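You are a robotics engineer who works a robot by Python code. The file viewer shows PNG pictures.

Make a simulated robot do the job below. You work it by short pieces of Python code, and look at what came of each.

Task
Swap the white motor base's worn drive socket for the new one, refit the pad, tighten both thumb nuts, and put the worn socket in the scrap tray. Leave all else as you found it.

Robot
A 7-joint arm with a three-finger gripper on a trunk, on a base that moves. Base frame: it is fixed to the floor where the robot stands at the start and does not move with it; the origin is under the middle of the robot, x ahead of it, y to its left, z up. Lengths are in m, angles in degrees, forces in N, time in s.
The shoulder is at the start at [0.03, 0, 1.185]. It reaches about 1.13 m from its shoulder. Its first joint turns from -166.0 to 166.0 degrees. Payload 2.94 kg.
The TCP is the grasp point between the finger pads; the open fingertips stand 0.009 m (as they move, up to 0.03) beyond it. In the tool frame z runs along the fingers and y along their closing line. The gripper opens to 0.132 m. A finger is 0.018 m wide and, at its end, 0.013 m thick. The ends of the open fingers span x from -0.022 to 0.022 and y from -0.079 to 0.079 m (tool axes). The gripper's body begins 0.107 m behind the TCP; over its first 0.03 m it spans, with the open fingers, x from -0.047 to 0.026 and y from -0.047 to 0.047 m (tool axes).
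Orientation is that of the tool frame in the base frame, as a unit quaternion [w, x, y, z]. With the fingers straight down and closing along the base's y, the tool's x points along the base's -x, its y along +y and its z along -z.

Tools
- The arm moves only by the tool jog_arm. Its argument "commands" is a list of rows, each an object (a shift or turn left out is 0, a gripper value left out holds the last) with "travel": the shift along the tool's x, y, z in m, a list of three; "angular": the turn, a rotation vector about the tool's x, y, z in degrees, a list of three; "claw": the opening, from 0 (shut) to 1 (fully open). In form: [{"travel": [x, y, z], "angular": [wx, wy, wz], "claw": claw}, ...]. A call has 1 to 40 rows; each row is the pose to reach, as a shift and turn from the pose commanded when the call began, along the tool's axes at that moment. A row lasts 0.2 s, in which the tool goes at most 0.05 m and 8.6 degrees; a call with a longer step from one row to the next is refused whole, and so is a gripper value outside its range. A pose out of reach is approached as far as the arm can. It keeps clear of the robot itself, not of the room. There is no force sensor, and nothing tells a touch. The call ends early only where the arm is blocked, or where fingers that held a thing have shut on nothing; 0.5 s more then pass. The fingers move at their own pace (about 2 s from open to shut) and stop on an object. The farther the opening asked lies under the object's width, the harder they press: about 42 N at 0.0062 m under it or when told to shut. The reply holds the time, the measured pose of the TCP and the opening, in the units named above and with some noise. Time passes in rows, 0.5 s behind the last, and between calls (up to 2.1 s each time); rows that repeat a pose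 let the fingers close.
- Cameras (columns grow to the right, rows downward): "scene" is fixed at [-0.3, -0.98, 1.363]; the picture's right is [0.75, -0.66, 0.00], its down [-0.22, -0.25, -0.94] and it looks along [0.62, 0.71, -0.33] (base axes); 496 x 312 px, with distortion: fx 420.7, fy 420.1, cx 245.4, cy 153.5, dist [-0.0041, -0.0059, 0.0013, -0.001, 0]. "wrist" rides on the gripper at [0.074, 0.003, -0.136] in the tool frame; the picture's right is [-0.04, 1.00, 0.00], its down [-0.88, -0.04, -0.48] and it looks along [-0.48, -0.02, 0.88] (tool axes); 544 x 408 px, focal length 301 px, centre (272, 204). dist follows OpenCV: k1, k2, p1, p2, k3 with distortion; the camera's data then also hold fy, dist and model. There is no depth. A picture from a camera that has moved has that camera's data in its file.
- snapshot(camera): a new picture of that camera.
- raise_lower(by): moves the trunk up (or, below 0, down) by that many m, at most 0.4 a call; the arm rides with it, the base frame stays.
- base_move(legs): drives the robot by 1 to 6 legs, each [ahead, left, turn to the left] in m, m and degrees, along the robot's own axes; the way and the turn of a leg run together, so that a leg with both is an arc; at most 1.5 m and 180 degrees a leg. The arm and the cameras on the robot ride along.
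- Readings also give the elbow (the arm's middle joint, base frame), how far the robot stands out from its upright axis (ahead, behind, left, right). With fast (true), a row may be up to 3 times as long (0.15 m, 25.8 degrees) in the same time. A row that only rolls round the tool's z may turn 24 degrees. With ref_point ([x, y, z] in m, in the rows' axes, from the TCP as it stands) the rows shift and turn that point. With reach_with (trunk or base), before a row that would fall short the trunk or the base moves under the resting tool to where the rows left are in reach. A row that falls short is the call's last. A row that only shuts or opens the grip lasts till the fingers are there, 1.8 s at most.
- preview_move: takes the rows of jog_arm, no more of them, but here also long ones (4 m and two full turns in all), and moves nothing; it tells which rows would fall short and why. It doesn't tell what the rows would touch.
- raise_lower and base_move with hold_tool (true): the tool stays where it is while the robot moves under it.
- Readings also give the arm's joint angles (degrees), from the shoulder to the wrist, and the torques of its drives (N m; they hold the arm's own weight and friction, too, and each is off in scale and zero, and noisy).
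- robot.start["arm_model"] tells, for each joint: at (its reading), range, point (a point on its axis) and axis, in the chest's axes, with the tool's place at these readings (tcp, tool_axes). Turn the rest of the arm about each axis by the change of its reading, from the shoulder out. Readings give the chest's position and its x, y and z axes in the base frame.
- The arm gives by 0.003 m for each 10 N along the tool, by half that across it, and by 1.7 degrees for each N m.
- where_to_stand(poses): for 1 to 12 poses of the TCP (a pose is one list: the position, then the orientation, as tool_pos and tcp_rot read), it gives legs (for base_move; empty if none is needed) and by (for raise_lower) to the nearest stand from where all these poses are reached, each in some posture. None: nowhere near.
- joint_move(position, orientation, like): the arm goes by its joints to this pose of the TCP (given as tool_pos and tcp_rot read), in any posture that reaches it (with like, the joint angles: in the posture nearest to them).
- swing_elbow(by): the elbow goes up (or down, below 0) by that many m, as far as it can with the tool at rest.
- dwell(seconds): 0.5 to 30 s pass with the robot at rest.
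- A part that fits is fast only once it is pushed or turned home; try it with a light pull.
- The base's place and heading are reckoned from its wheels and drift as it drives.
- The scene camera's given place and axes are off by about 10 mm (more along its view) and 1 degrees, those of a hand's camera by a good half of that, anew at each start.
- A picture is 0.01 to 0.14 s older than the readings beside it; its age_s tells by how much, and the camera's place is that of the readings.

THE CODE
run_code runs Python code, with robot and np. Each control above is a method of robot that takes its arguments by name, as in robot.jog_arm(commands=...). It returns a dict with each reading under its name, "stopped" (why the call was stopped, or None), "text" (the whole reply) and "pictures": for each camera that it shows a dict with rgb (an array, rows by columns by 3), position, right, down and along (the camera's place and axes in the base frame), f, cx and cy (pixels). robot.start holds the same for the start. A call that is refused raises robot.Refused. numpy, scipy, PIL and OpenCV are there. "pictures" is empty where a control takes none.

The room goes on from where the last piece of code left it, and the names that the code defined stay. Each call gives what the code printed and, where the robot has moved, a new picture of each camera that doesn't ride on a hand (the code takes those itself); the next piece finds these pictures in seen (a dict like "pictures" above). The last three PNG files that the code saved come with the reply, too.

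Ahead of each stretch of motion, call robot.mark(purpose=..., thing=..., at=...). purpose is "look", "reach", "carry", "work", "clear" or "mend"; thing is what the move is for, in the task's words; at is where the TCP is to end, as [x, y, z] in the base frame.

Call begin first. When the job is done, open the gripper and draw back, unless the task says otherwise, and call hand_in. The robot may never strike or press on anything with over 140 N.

Request:
begin()

```text
The code runs in /workdir/runs/start0.
time_s: 0.0
tool_pos: [0.4202, 0.2687, 1.1235]
tcp_rot: [0.0, 0.0, 1.0, -0.001]
gripper_width: 0.132
joint angles: [-34.5, -3.4, 25.3, 103.6, 0.0, 54.4, 34.5]
joint torques: [0.38, -18.89, -16.58, -12.13, 0.15, -0.32, -0.06]
elbow: [0.1211, 0.0608, 1.6011]
trunk travel left (down, up): [-0.248, 0.292]
robot x, y, heading: [-0.0025, 0.0002, 0.1]
stands out: [0.485, 0.27, 0.357, 0.27]
chest position: [0.003, 0.003, 1.1827]
chest axes: [[1.0, 0.0, -0.003], [0.0, 1.0, -0.0026], [0.003, 0.0026, 1.0]]
at 0 s; pictures: scene
```

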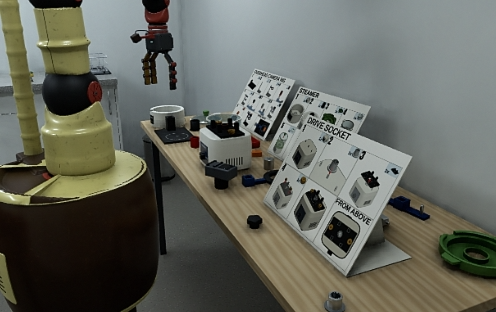

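```python
from PIL import Image
import cv2, json
print({k:(v if k not in('pictures',) else list(v)) for k,v in robot.start.items()})
def save(rgb,name,s=2):
    im=Image.fromarray(np.asarray(rgb).astype(np.uint8)); im=im.resize((im.width*s,im.height*s),Image.LANCZOS); im.save(name)
s=robot.snapshot(camera='scene'); w=robot.snapshot(camera='wrist')
S0=s['pictures']['scene']; W0=w['pictures']['wrist']
save(S0['rgb'],'s0.png',3); save(W0['rgb'],'w0.png',2)
print({k:v for k,v in W0.items() if k!='rgb'});print({k:v for k,v in S0.items() if k!='rgb'})
```

```text
{'stopped': None, 'text': 'time_s: 0.0\ntool_pos: [0.4202, 0.2687, 1.1235]\ntcp_rot: [0.0, 0.0, 1.0, -0.001]\ngripper_width: 0.132\njoint angles: [-34.5, -3.4, 25.3, 103.6, 0.0, 54.4, 34.5]\njoint torques: [0.38, -18.89, -16.58, -12.13, 0.15, -0.32, -0.06]\nelbow: [0.1211, 0.0608, 1.6011]\ntrunk travel left (down, up): [-0.248, 0.292]\nrobot x, y, heading: [-0.0025, 0.0002, 0.1]\nstands out: [0.485, 0.27, 0.357, 0.27]\nchest position: [0.003, 0.003, 1.1827]\nchest axes: [[1.0, 0.0, -0.003], [0.0, 1.0, -0.0026], [0.003, 0.0026, 1.0]]', 'time_s': 0.0, 'tool_pos': [0.4202, 0.2687, 1.1235], 'tcp_rot': [0.0, 0.0, 1.0, -0.001], 'gripper_width': 0.132, 'joint angles': [-34.5, -3.4, 25.3, 103.6, 0.0, 54.4, 34.5], 'joint torques': [0.38, -18.89, -16.58, -12.13, 0.15, -0.32, -0.06], 'elbow': [0.1211, 0.0608, 1.6011], 'trunk travel left (down, up)': [-0.248, 0.292], 'robot x, y, heading': [-0.0025, 0.0002, 0.1], 'stands out': [0.485, 0.27, 0.357, 0.27], 'chest position': [0.003, 0.003, 1.1827], 'chest axes': [[1.0, 0.0, -0.003], [0.0, 1.0, -0.0026], [0.003, 0.0026, 1.0]], 'pictures': ['scene', 'wrist'], 'arm_model': {'at': [-34.48, -3.44, 25.28, 103.61, 0.01, 54.41, 34.47], 'range': [[-164.0, 164.0], [-84.0, 118.0], [-26.0, 95.0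], [2.0, 147.0], [-164.0, 164.0], [-115.0, 115.0], [-172.0, 172.0]], 'point': [[0.027, -0.0026, -0.1768], [0.0265, -0.0031, 0.0011], [0.0148, -0.0113, 0.2243], [0.1146, 0.0571, 0.4169], [0.2233, 0.1318, 0.3746], [0.4123, 0.2617, 0.2127], [0.4126, 0.262, 0.1427]], 'axis': [[0.003, 0.0026, -1.0], [-0.5661, 0.8243, 0.0005], [-0.5661, 0.8243, 0.0005], [-0.5661, 0.8243, 0.0005], [0.6732, 0.4627, -0.5768], [-0.566, 0.8244, 0.0007], [0.0048, 0.0042, -1.0]], 'slides': [False, False, False, False, False, False, False], 'tcp': [0.4136, 0.2628, -0.0553], 'tool_axes': [[-1.0, 0.0001, -0.0048], [0.0, 1.0, 0.0042], [0.0048, 0.0042, -1.0]]}}
{'position': array([0.3467, 0.2729, 1.2599]), 'right': array([ 4.280e-02,  9.991e-01, -6.000e-04]), 'down': array([ 0.8789, -0.0374,  0.4756]), 'along': array([ 0.4752, -0.0209, -0.8797]), 'f': 300.7, 'cx': 272.0, 'cy': 204.0, 'age_s': 0.034}
{'position': array([-0.3  , -0.98 ,  1.363]), 'right': array([ 0.7518, -0.6594,  0.    ]), 'down': array([-0.2169, -0.2473, -0.9444]), 'along': array([ 0.6227,  0.7099, -0.3289]), 'f': 420.7, 'cx': 245.4, 'cy': 153.5, 'fy': 420.1, 'dist': array([-0.0041, -0.0059,  0.0013, -0.001 ,  0.    ]), 'model': 'radial', 'age_s': 0.043}
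at 0 s; pictures: s0.png, w0.png
```

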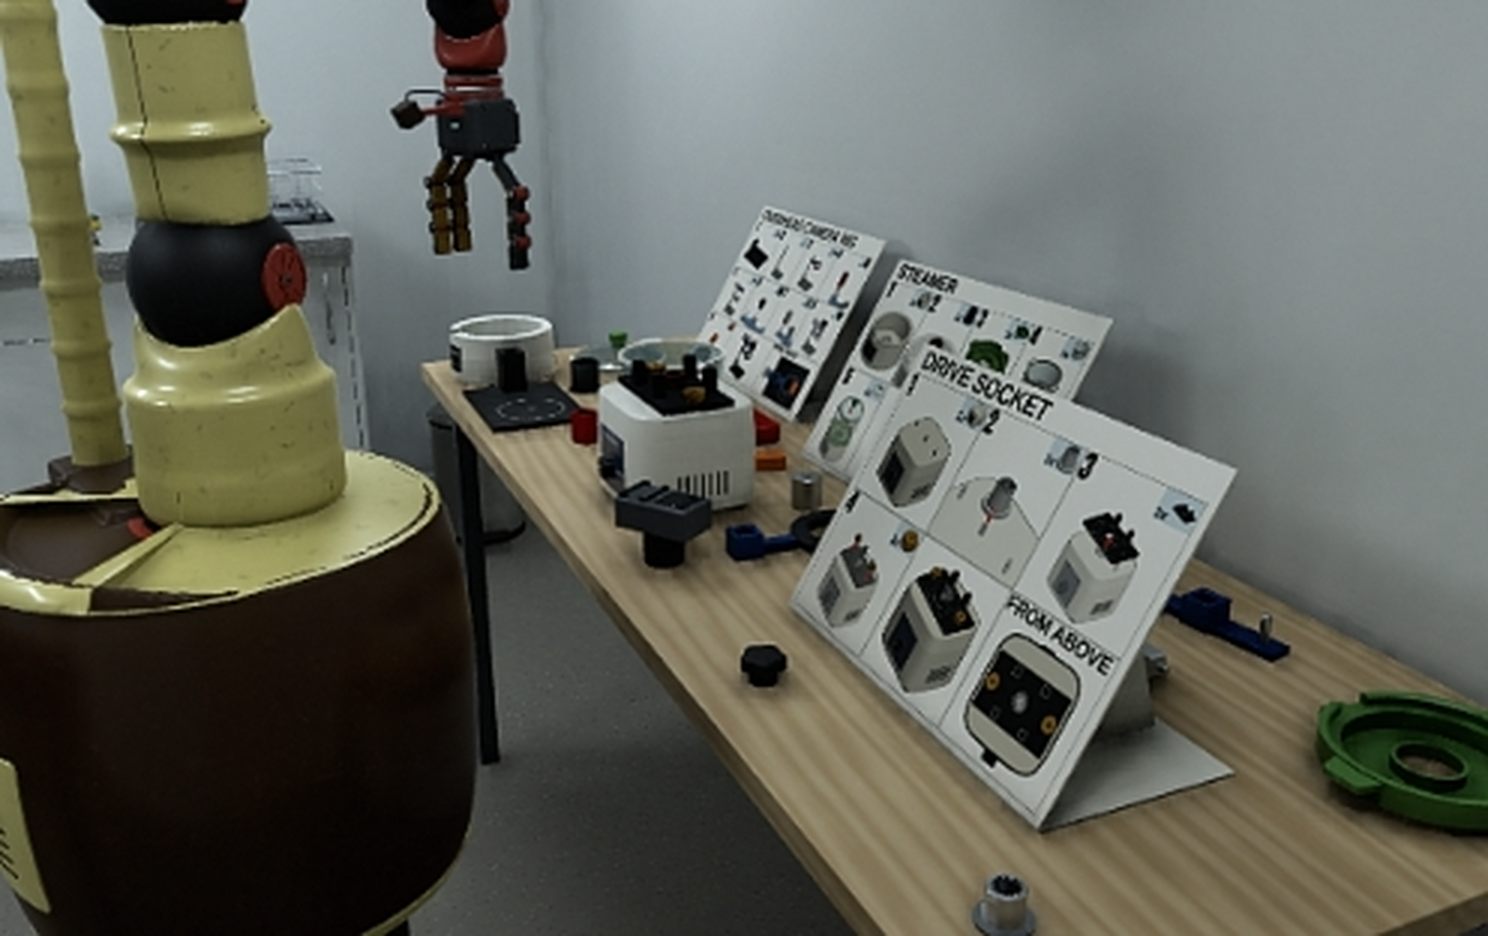

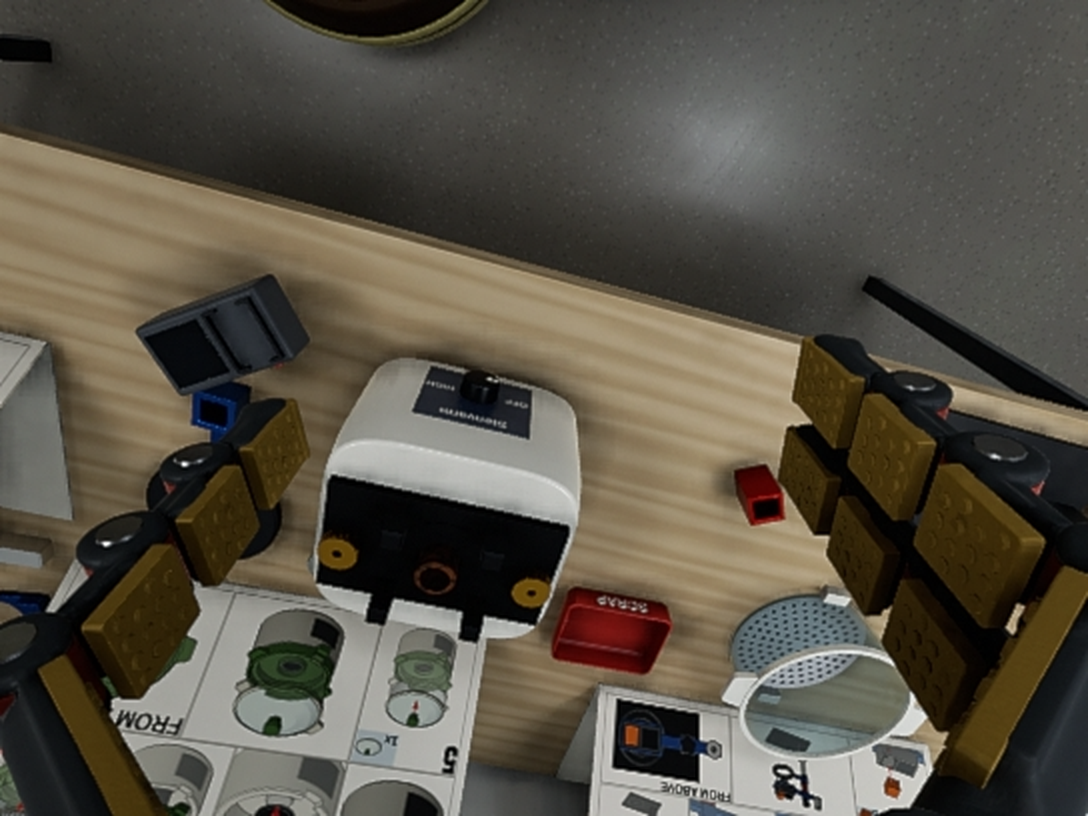

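```python
def snap(cam,n=1):
    ps=[robot.snapshot(camera=cam)['pictures'][cam] for i in range(n)]
    p=dict(ps[-1]); p['rgb']=np.mean([np.asarray(q['rgb'],float) for q in ps],0)
    for k in ('position','right','down','along'): p[k]=np.mean([q[k] for q in ps],0)
    return p
def crop(p,box,name,s=6,gam=1.0):
    a=np.asarray(p['rgb'] if isinstance(p,dict) else p,float)
    a=255*(np.clip(a,0,255)/255)**gam
    x0,y0,x1,y1=box
    b=cv2.resize(a[y0:y1,x0:x1].astype(np.float32),None,fx=s,fy=s,interpolation=cv2.INTER_CUBIC)
    Image.fromarray(np.clip(b,0,255).astype(np.uint8)).save(name)
S0=snap('scene',8);W0=snap('wrist',8)
crop(S0,(255,105,420,285),'a.png',7)
crop(S0,(140,90,300,200),'b.png',8,0.7)
crop(W0,(140,165,345,345),'c.png',6,0.6)
print(robot.snapshot(camera='scene')['text'])
```

```text
taken
at 0 s; pictures: a.png, b.png, c.png
```

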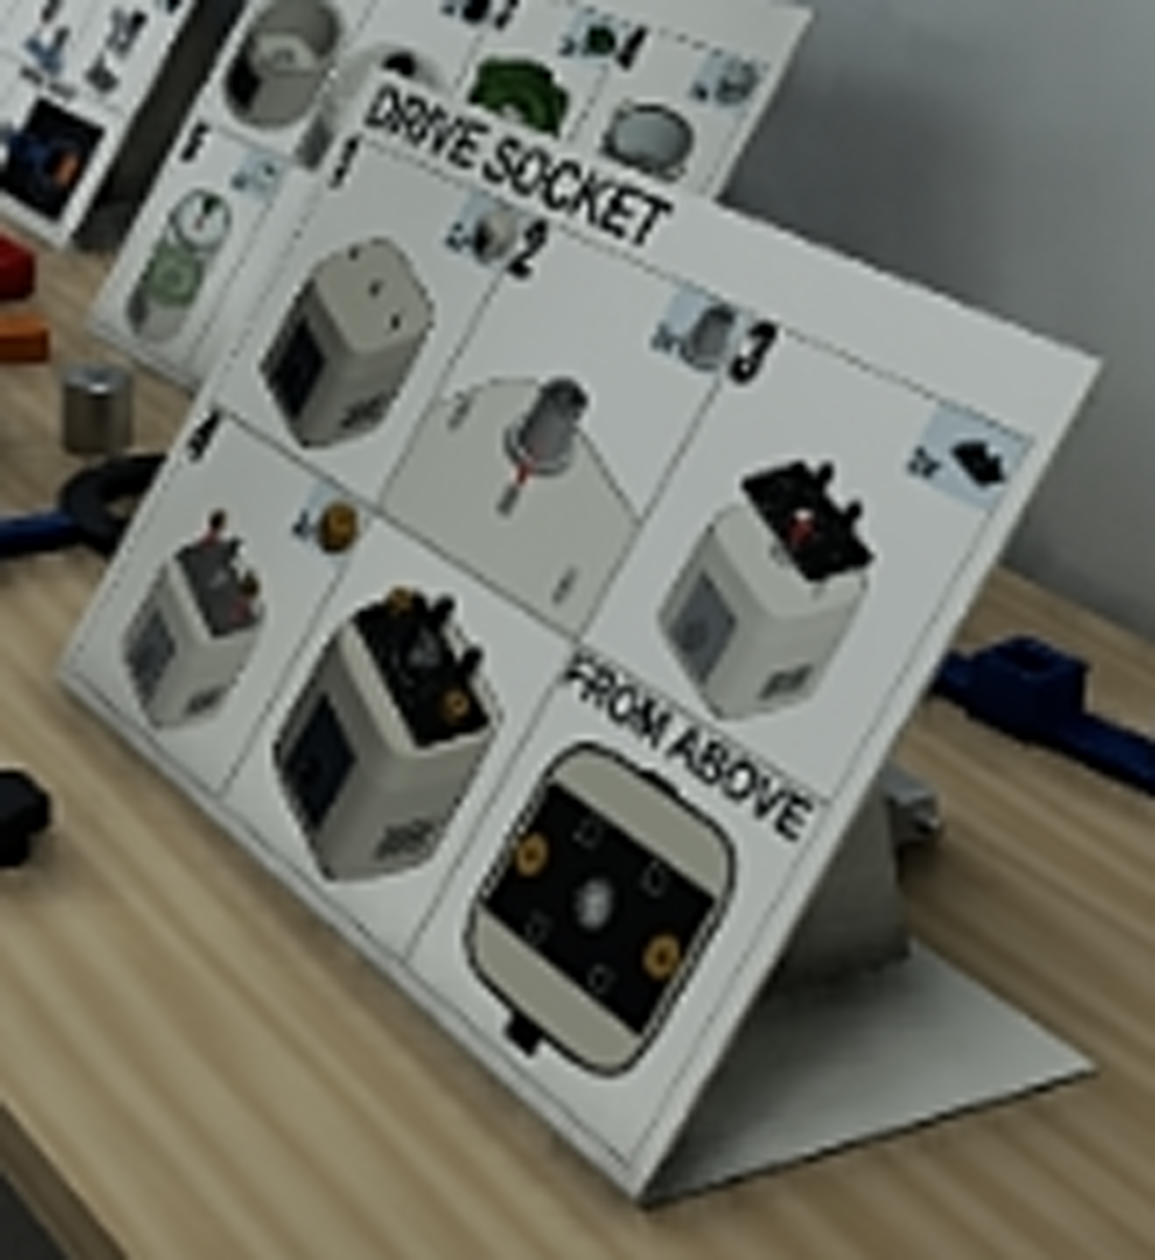

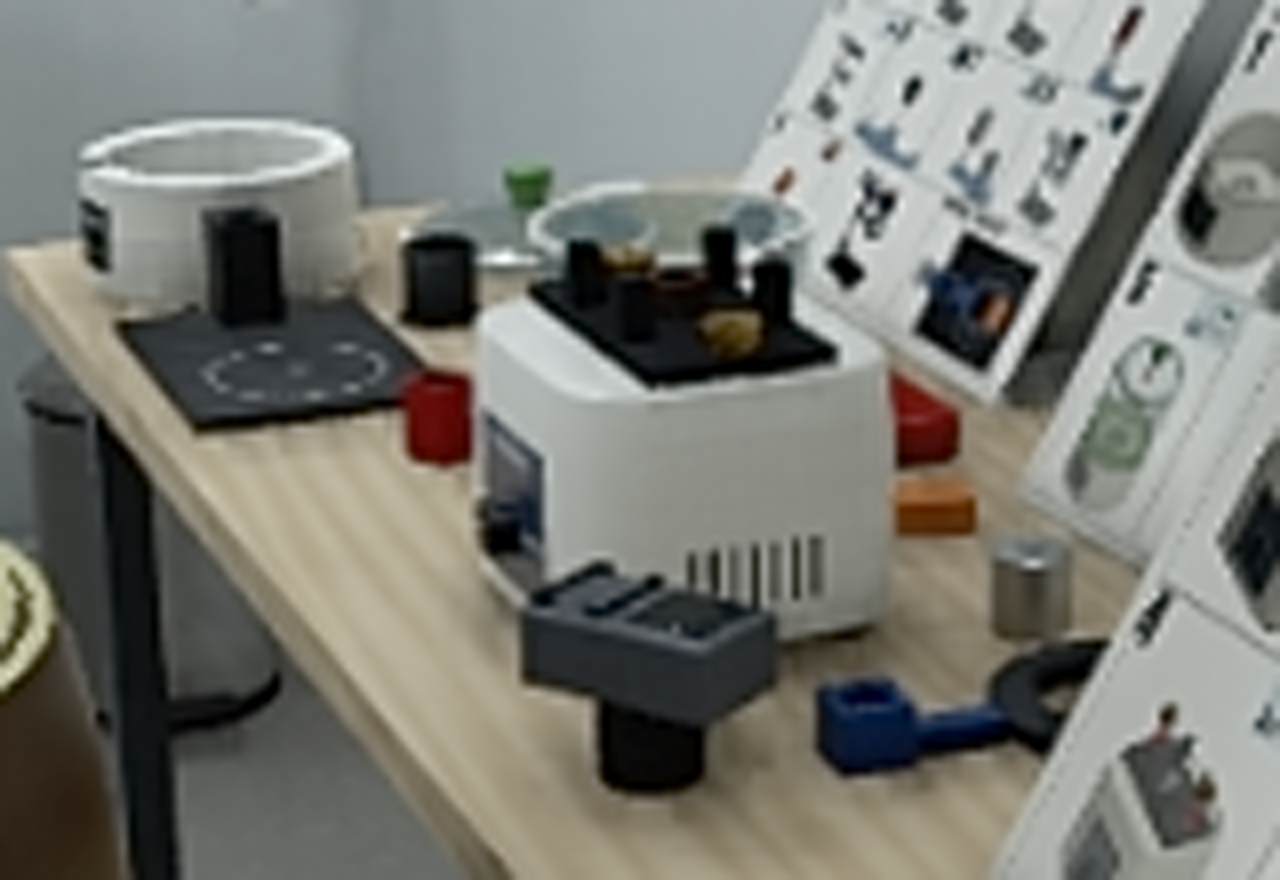

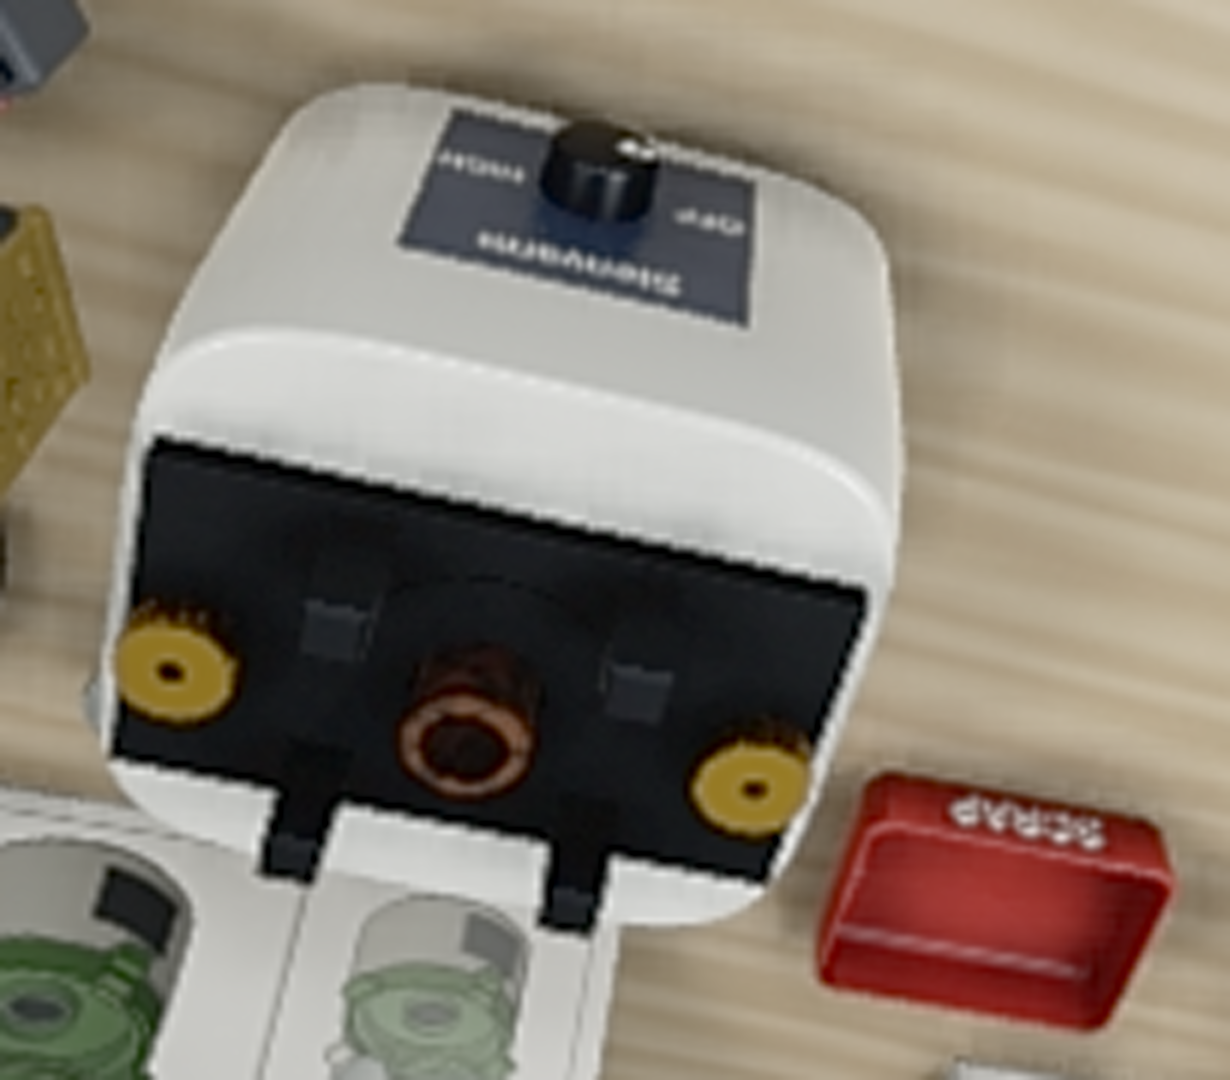

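```python
from scipy.spatial.transform import Rotation as Rot
from scipy.optimize import least_squares
np.set_printoptions(precision=4,suppress=True,linewidth=160)
def ray(p,u,v):
    x=(u-p['cx'])/p['f']; y=(v-p['cy'])/p.get('fy',p['f'])
    if 'dist' in p:
        K=np.array([[p['f'],0,p['cx']],[0,p['fy'],p['cy']],[0,0,1]])
        x,y=cv2.undistortPoints(np.array([[[u,v]]],float),K,np.array(p['dist']))[0,0]
    d=x*np.array(p['right'])+y*np.array(p['down'])+np.array(p['along'])
    return np.array(p['position']),d/np.linalg.norm(d)
def onz(p,u,v,z):
    o,d=ray(p,u,v); return o+d*(z-o[2])/d[2]
def tri(*obs):
    A=np.zeros((3,3));b=np.zeros(3);rs=[ray(*o) for o in obs]
    for o,d in rs:
        M=np.eye(3)-np.outer(d,d);A+=M;b+=M@o
    X=np.linalg.solve(A,b)
    return X,[float(np.round(np.linalg.norm(np.cross(X-o,d)),4)) for o,d in rs]
def proj(p,X):
    X=np.atleast_2d(X)-np.array(p['position']); z=X@np.array(p['along'])
    return np.c_[p['cx']+p['f']*(X@np.array(p['right']))/z,p['cy']+p.get('fy',p['f'])*(X@np.array(p['down']))/z]
print('nutA',tri((W0,168.7,276.8),(S0,231.3,130.2)))
print('nutB',tri((W0,265.7,296.5),(S0,218.4,121.9)))
print('sock',tri((W0,217.7,289.2),(S0,225,124.4)))
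print('red top',tri((W0,383,254),(S0,195,137.5)))
print('blue top',tri((W0,107,206),(S0,248,176.7)))
crop(S0,(300,270,380,312),'a.png',12,0.8)
crop(W0,(0,100,272,408),'b.png',4,0.7)
crop(W0,(272,100,544,408),'c.png',4,0.7)
```

```text
nutA (array([0.609 , 0.1271, 0.9553]), [0.0047, 0.0047])
nutB (array([0.6495, 0.2525, 0.9541]), [0.0056, 0.0056])
sock (array([0.63  , 0.1894, 0.9596]), [0.0042, 0.0042])
red top (array([0.6762, 0.4534, 0.8387]), [0.0048, 0.0048])
blue top (array([ 0.5692, -0.0057,  0.8279]), [0.003, 0.003])
at 0 s; pictures: a.png, b.png, c.png
```

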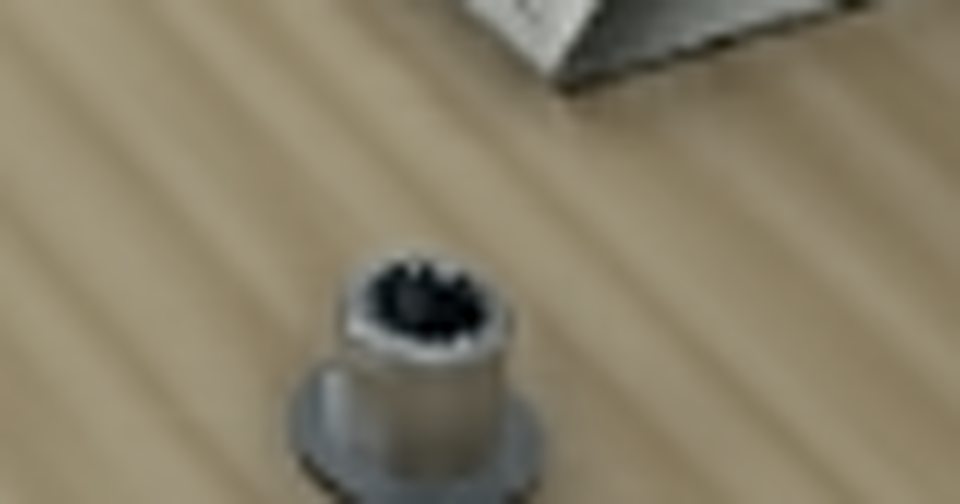

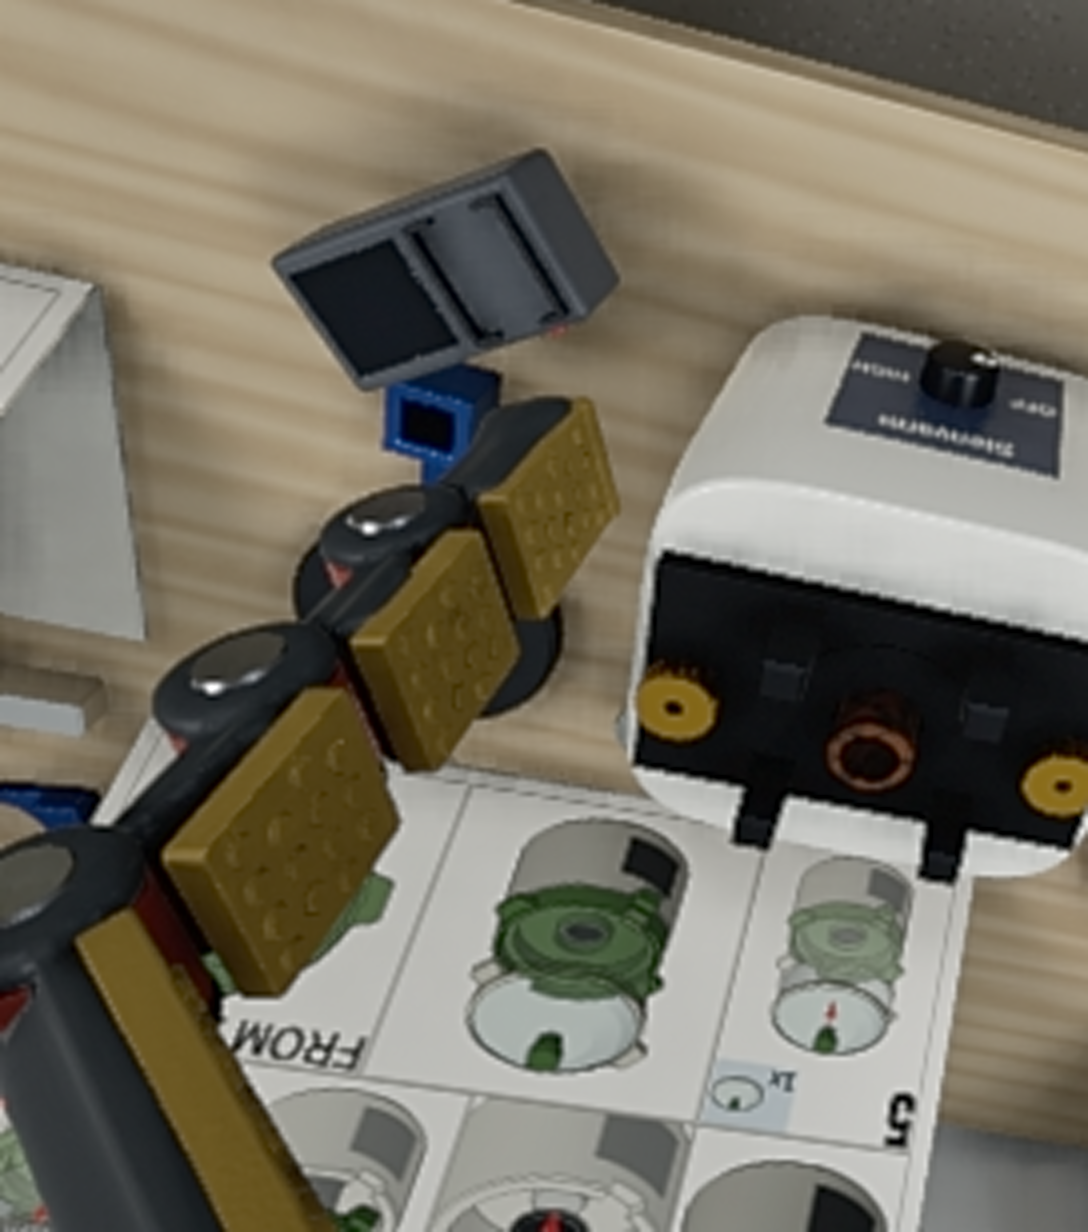

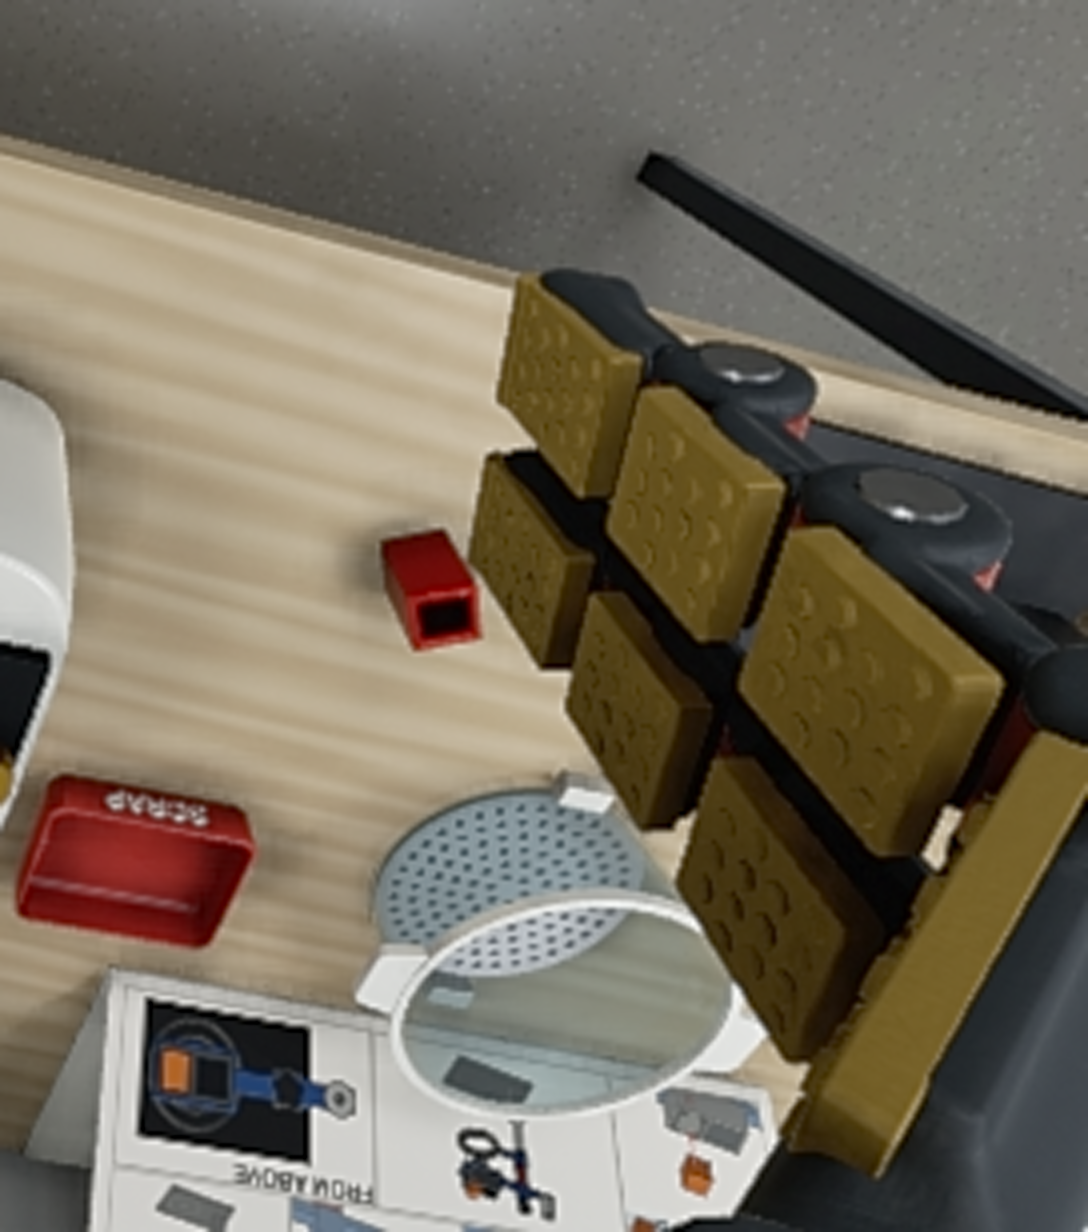

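```python
def topview(p,z,xr,yr,res,name,gam=0.7,grid=0.05):
    xs=np.arange(xr[1],xr[0],-res); ys=np.arange(yr[1],yr[0],-res)
    Y,X=np.meshgrid(ys,xs); P=np.c_[X.ravel(),Y.ravel(),np.full(X.size,z)]
    uv=proj(p,P).reshape(X.shape+(2,)).astype(np.float32)-0.5
    a=255*(np.clip(np.asarray(p['rgb'],np.float32),0,255)/255)**gam
    im=np.clip(cv2.remap(a,uv[...,0],uv[...,1],cv2.INTER_CUBIC),0,255).astype(np.uint8).copy()
    if grid:
        for g in np.arange(np.ceil(xr[0]/grid)*grid,xr[1],grid):
            r=int(round((xr[1]-g)/res)); cv2.line(im,(0,r),(im.shape[1],r),(0,255,255),1); cv2.putText(im,'%.2f'%g,(2,r-2),0,0.45,(255,255,0),1)
        for g in np.arange(np.ceil(yr[0]/grid)*grid,yr[1],grid):
            c=int(round((yr[1]-g)/res)); cv2.line(im,(c,0),(c,im.shape[0]),(0,255,255),1); cv2.putText(im,'%.2f'%g,(c+2,12),0,0.45,(255,255,0),1)
    Image.fromarray(im).save(name)
topview(W0,0.80,(0.35,1.0),(-0.2,0.7),0.0008,'a.png')
topview(S0,0.80,(0.15,1.0),(-0.8,0.3),0.001,'b.png')
print(onz(S0,334.7,306.5,0.80),onz(S0,335.5,295.5,0.835))
print([robot.snapshot(camera='wrist')['pictures']['wrist']['position'] for i in range(4)])
print(robot.snapshot(camera='wrist').keys())
a=[np.asarray(robot.snapshot(camera='wrist')['pictures']['wrist']['rgb'],float) for i in range(2)];print(np.std(a[0]-a[1]))
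# rectified card
src=np.float32([[255+385/7,105+68/7],[255+1102/7,105+358/7],[255+640/7,105+1205/7],[255+55/7,105+685/7]])-0.5
H=cv2.getPerspectiveTransform(src,np.float32([[0,0],[1200,0],[1200,900],[0,900]]))
Image.fromarray(np.clip(cv2.warpPerspective((255*(S0['rgb']/255)**0.7).astype(np.float32),H,(1200,900),flags=cv2.INTER_CUBIC),0,255).astype(np.uint8)).save('c.png')
```

```text
[ 0.2887 -0.5786  0.8   ] [ 0.279  -0.5849  0.835 ]
[array([0.3467, 0.2729, 1.2599]), array([0.3467, 0.2729, 1.2599]), array([0.3467, 0.2729, 1.2599]), array([0.3467, 0.2729, 1.2599])]
dict_keys(['stopped', 'text', 'taken', 'pictures'])
3.960760308322637
at 0 s; pictures: a.png, b.png, c.png
```

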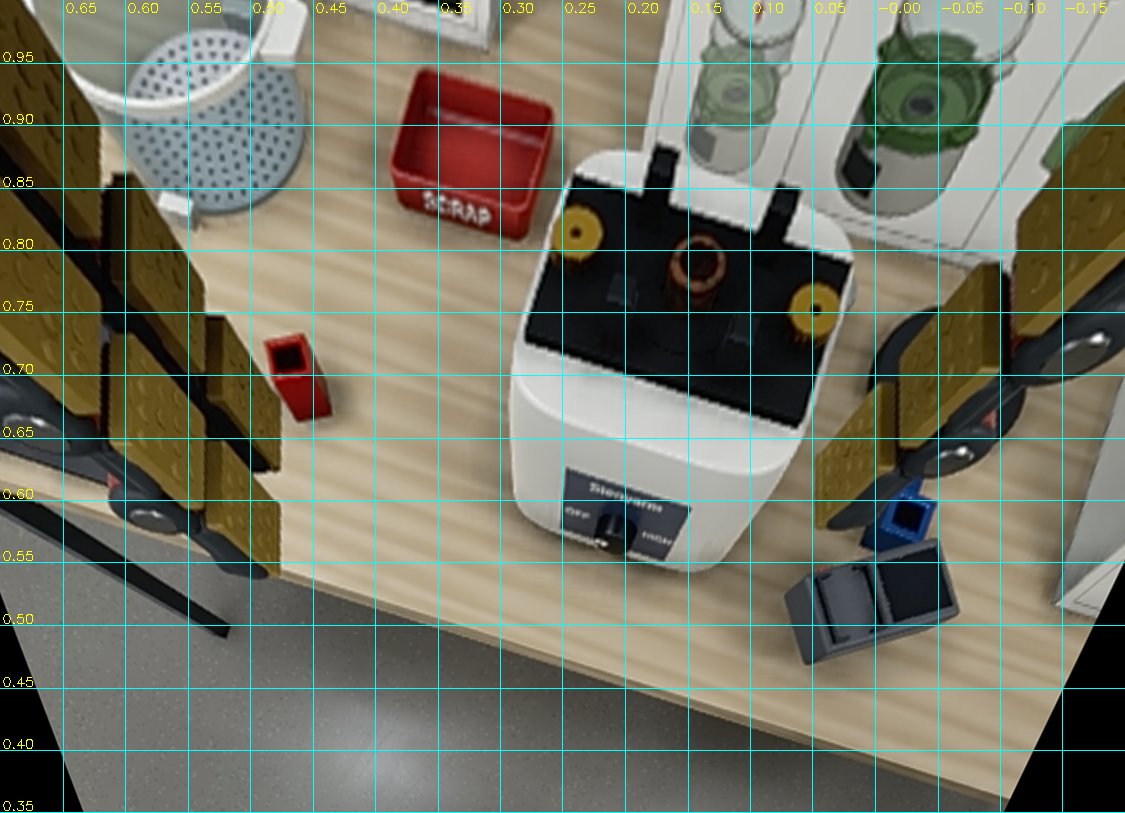

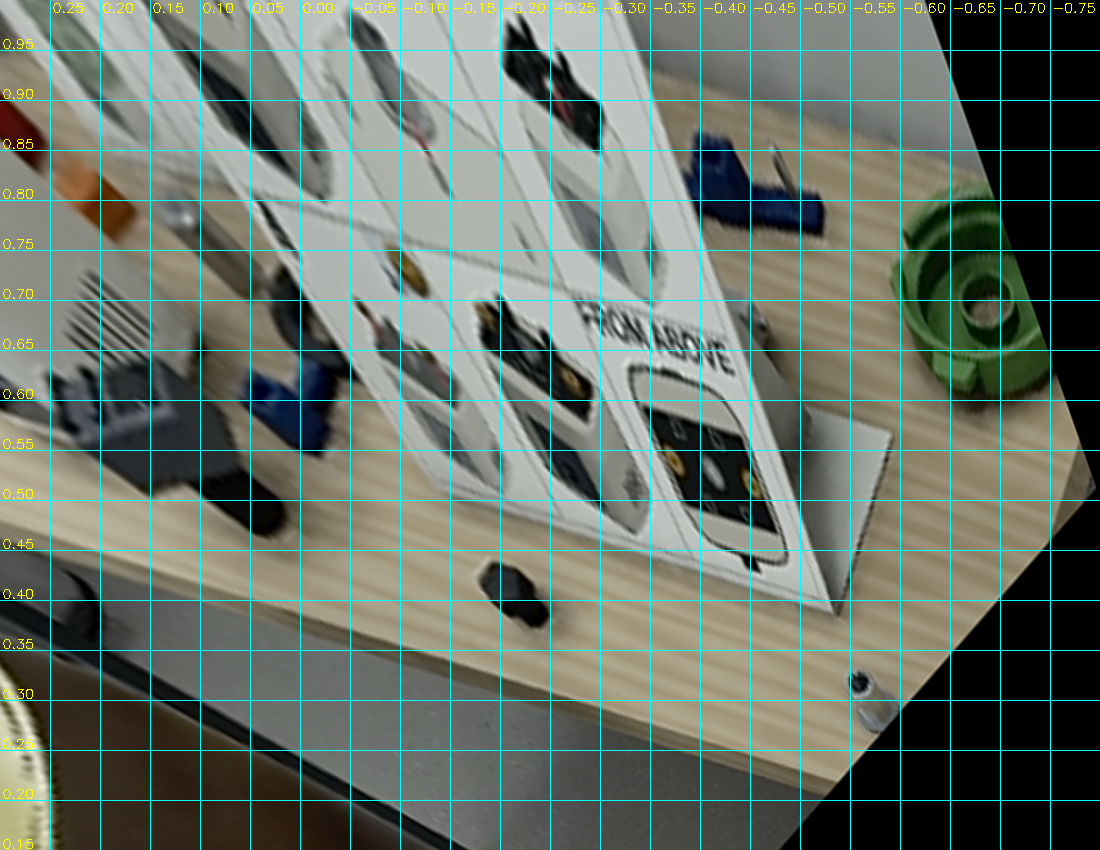

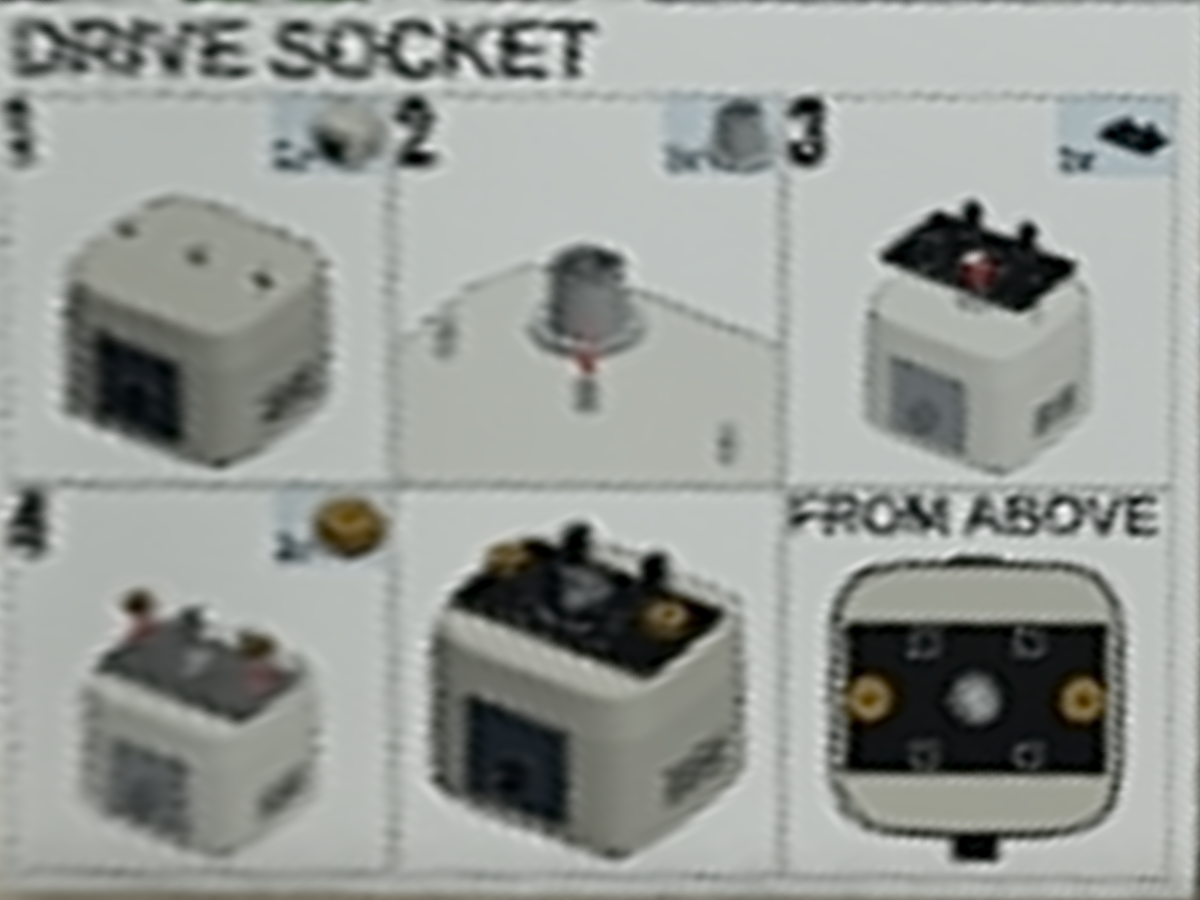

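```python
def Ryaw(psi): return Rot.from_euler('z',psi,degrees=True).as_matrix()@np.diag([-1.,1,-1])
def q2R(q): return Rot.from_quat([q[1],q[2],q[3],q[0]]).as_matrix()
def R2q(R):
    q=Rot.from_matrix(R).as_quat(); return [q[3],q[0],q[1],q[2]]
def yawof(R): return np.degrees(np.arctan2(-R[0,1],R[1,1]))
class C: pass
C.p=np.array(robot.start['tool_pos']); C.psi=yawof(q2R(robot.start['tcp_rot'])); C.R=q2R(robot.start['tcp_rot']); C.w=0.132; C.last=robot.start
LOG=[]; PICS={}
def mkrows(poses):
    rows=[]
    for p,R,w in poses:
        r={'travel':[float(x) for x in C.R.T@(np.array(p)-C.p)],'angular':[float(x) for x in Rot.from_matrix(C.R.T@R).as_rotvec(degrees=True)]}
        if w is not None: r['claw']=float(np.clip(w/0.132,0,1))
        rows.append(r)
    return rows
def show(r):
    Rm=q2R(r['tcp_rot']); e=Rot.from_matrix(Rm@C.R.T).as_rotvec(degrees=True)
    print('t',r['time_s'],'pos',r['tool_pos'],'err mm',np.round((np.array(r['tool_pos'])-C.p)*1000,1),'psi',round(C.psi,1),'rot err',np.round(e,2),'w',r['gripper_width'],'stop',r['stopped'])
    print('   q',r['joint angles'],'tau',r['joint torques'])
def run(poses,psi,quiet=False,**k):
    r=robot.jog_arm(commands=mkrows(poses),**k)
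    C.p=np.array(poses[-1][0],float);C.R=poses[-1][1];C.psi=psi
    for p,R,w in poses:
        if w is not None: C.w=w
    C.last=r; LOG.append((C.p.copy(),C.R.copy(),C.w,{k:v for k,v in r.items() if k!='pictures'}))
    if not quiet: show(r)
    if r['stopped']: print(r['text'])
    return r
def plan(wps,v=0.035,wv=8.0,w=None,wspan=(0,1),blend=0.03,ramp=True,tilt=None):
    """wps: list of (pos,psi); a corner-rounded path with soft start and end"""
    pts=[np.r_[C.p,C.psi]]+[np.r_[p,a] for p,a in wps]
    dense=[pts[0]]
    sc=np.array([1/v]*3+[1/wv])
    def ln(d): return max(np.linalg.norm(d[:3])/v,abs(d[3])/wv)
    cur=pts[0]
    for i in range(1,len(pts)):
        if i<len(pts)-1:
            a=pts[i-1]-pts[i];b=pts[i+1]-pts[i]
            fa=min(0.45,blend/v/ln(a));fb=min(0.45,blend/v/ln(b))
            A=pts[i]+fa*a;B=pts[i]+fb*b
            dense+= [cur+(A-cur)*t for t in np.linspace(0,1,30)[1:]]
            dense+= [(1-t)**2*A+2*t*(1-t)*pts[i]+t*t*B for t in np.linspace(0,1,20)[1:]]; cur=B
        else: dense+= [cur+(pts[i]-cur)*t for t in np.linspace(0,1,30)[1:]]
    dense=np.array(dense); s=np.r_[0,np.cumsum([ln(d) for d in np.diff(dense,axis=0)])]; L=s[-1]
    if ramp and L>1:
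        n=int(np.ceil(L))+1; st=np.ones(n); st[0]=st[-1]=0.5
    else: n=max(1,int(np.ceil(L))); st=np.ones(n)
    ss=np.cumsum(st)/st.sum()*L
    out=[]
    for i,x in enumerate(ss):
        q=np.array([np.interp(x,s,dense[:,j]) for j in range(4)])
        ww=None
        if w is not None and (i+1)/n>wspan[0]: ww=w
        out.append((q[:3],Ryaw(q[3]),ww))
    return out
def go(wps,quiet=False,**k):
    ps=plan(wps,**k); assert len(ps)<=40,len(ps)
    return run(ps,wps[-1][1],quiet)
def pic(name,n=6,cam='wrist'):
    p=snap(cam,n); p['tp']=np.array(C.last['tool_pos']);p['tR']=q2R(C.last['tcp_rot']);p['cp']=C.p.copy();p['cR']=C.R.copy();p['w']=C.last['gripper_width'];PICS[name]=p;return p
W0['tp']=C.p.copy();W0['tR']=C.R.copy();W0['cp']=C.p.copy();W0['cR']=C.R.copy();W0['w']=0.132;PICS['w0']=W0
robot.mark(purpose='reach',thing='thumb nut',at=[0.6495,0.2525,0.975])
go([((0.56,0.26,1.075),-35)],w=0.08); p=pic('w1'); crop(p,(0,0,544,408),'a.png',2,0.6); S1=pic('s1',6,'scene')
go([((0.625,0.255,1.05),-72)],w=0.04); p=pic('w2'); crop(p,(0,0,544,408),'b.png',2,0.6); S2=pic('s2',6,'scene')
print(C.last['text'])
```

```text
t 2.5 pos [0.5599, 0.2588, 1.0773] err mm [-0.1 -1.2  2.3] psi -35 rot err [0.14 0.07 0.09] w 0.0801 stop None
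   q [-25.8, 13.5, 24.2, 87.6, 0.3, 54.3, 60.5] tau [1.13, -25.86, -19.96, -12.57, 0.19, -0.14, -0.06]
t 4.2 pos [0.6245, 0.253, 1.052] err mm [-0.5 -2.   2. ] psi -72 rot err [0.11 0.35 0.14] w 0.0399 stop None
   q [-23.0, 22.6, 22.4, 78.7, 0.3, 56.3, 94.7] tau [-0.47, -30.29, -20.86, -11.77, 0.09, -0.15, -0.1]
time_s: 4.2
tool_pos: [0.6245, 0.253, 1.052]
tcp_rot: [-0.003, 0.587, 0.81, -0.001]
gripper_width: 0.0399
joint angles: [-23.0, 22.6, 22.4, 78.7, 0.3, 56.3, 94.7]
joint torques: [-0.47, -30.29, -20.86, -11.77, 0.09, -0.15, -0.1]
elbow: [0.2813, 0.1053, 1.5186]
joints allow a turn about the tool's z of: [70.0, -260.0]
trunk travel left (down, up): [-0.248, 0.292]
robot x, y, heading: [-0.0025, 0.0002, 0.1]
stands out: [0.687, 0.27, 0.348, 0.27]
chest position: [0.0062, 0.0045, 1.1841]
chest axes: [[1.0, 0.0, -0.0049], [0.0, 1.0, -0.0028], [0.0049, 0.0028, 1.0]]
at 4 s; pictures: scene, a.png, b.png
```

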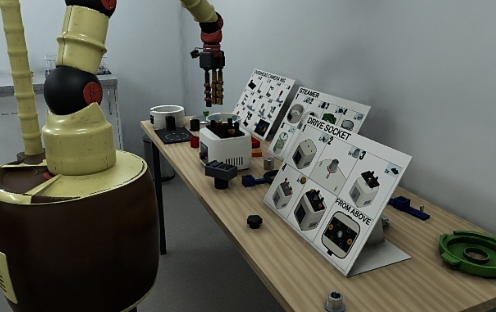

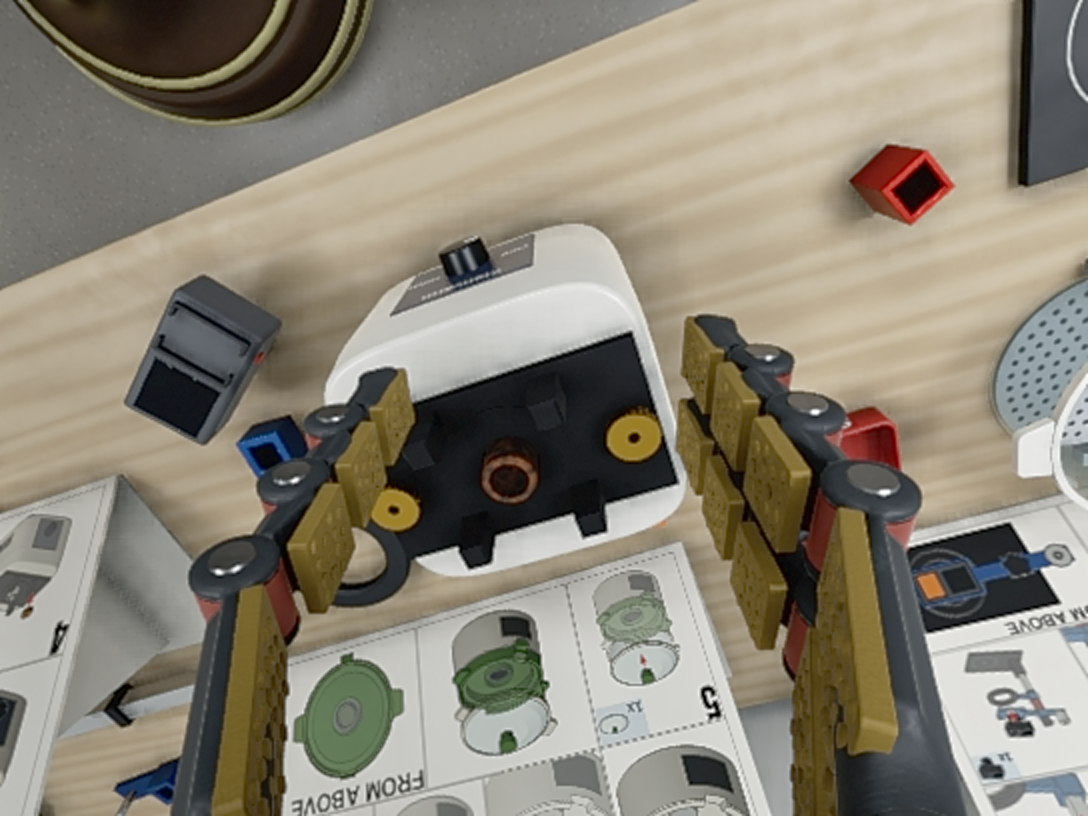

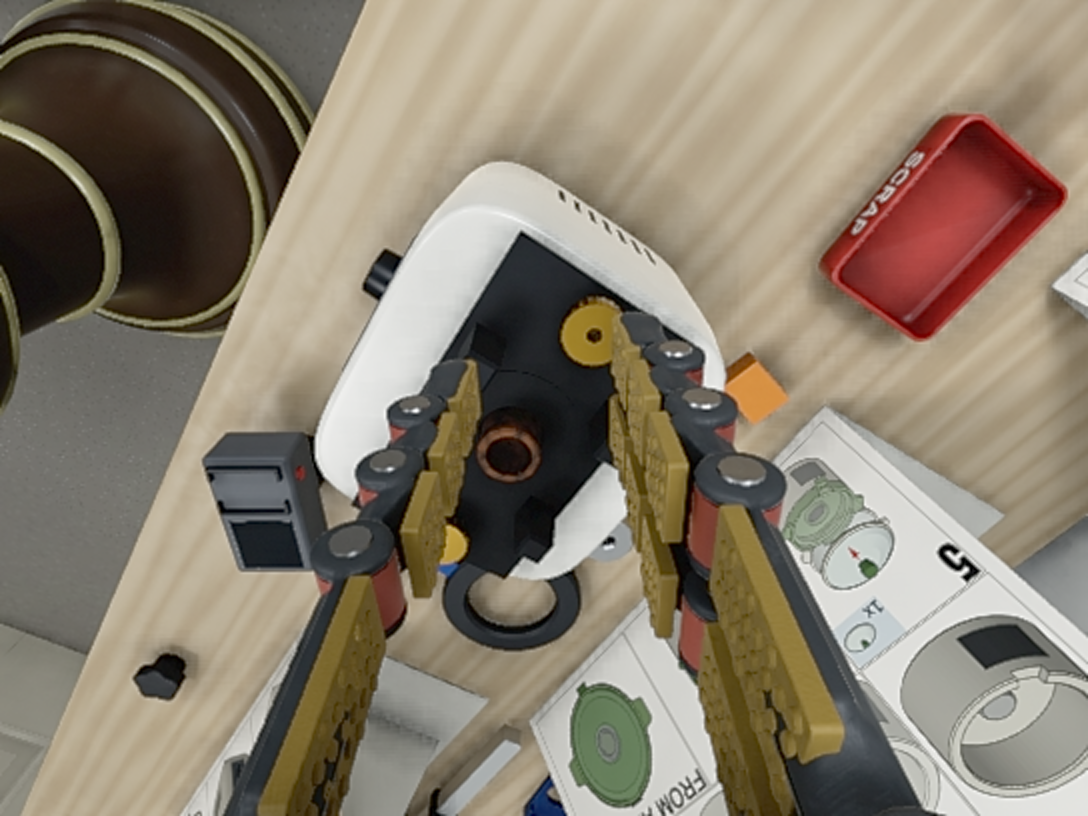

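```python
W1=PICS['w1'];W2=PICS['w2']
print('nutB',tri((W0,265.7,296.5),(W1,317,219),(W2,297,168)))
print('nutA',tri((W0,168.7,276.8),(W1,197,255)))
print('sock',tri((W0,217.7,289.2),(W1,254.7,239.5),(W2,254.5,226.5)))
print('pad corner',tri((W0,140+868/6,165+590/6),(W1,316.5,166),(W2,261.3,116)))
crop(W1,(170,150,350,300),'a.png',7,0.45);crop(W2,(200,100,370,300),'b.png',6,0.45);crop(S2,(180,30,270,150),'c.png',9,0.6)
```

```text
nutB (array([0.6459, 0.2487, 0.9671]), [0.0032, 0.0009, 0.0023])
nutA (array([0.6062, 0.1282, 0.9671]), [0.0018, 0.0018])
sock (array([0.6265, 0.1881, 0.9708]), [0.0025, 0.0011, 0.0017])
pad corner (array([0.6093, 0.2754, 0.9445]), [0.0032, 0.0007, 0.0025])
at 4 s; pictures: a.png, b.png, c.png
```

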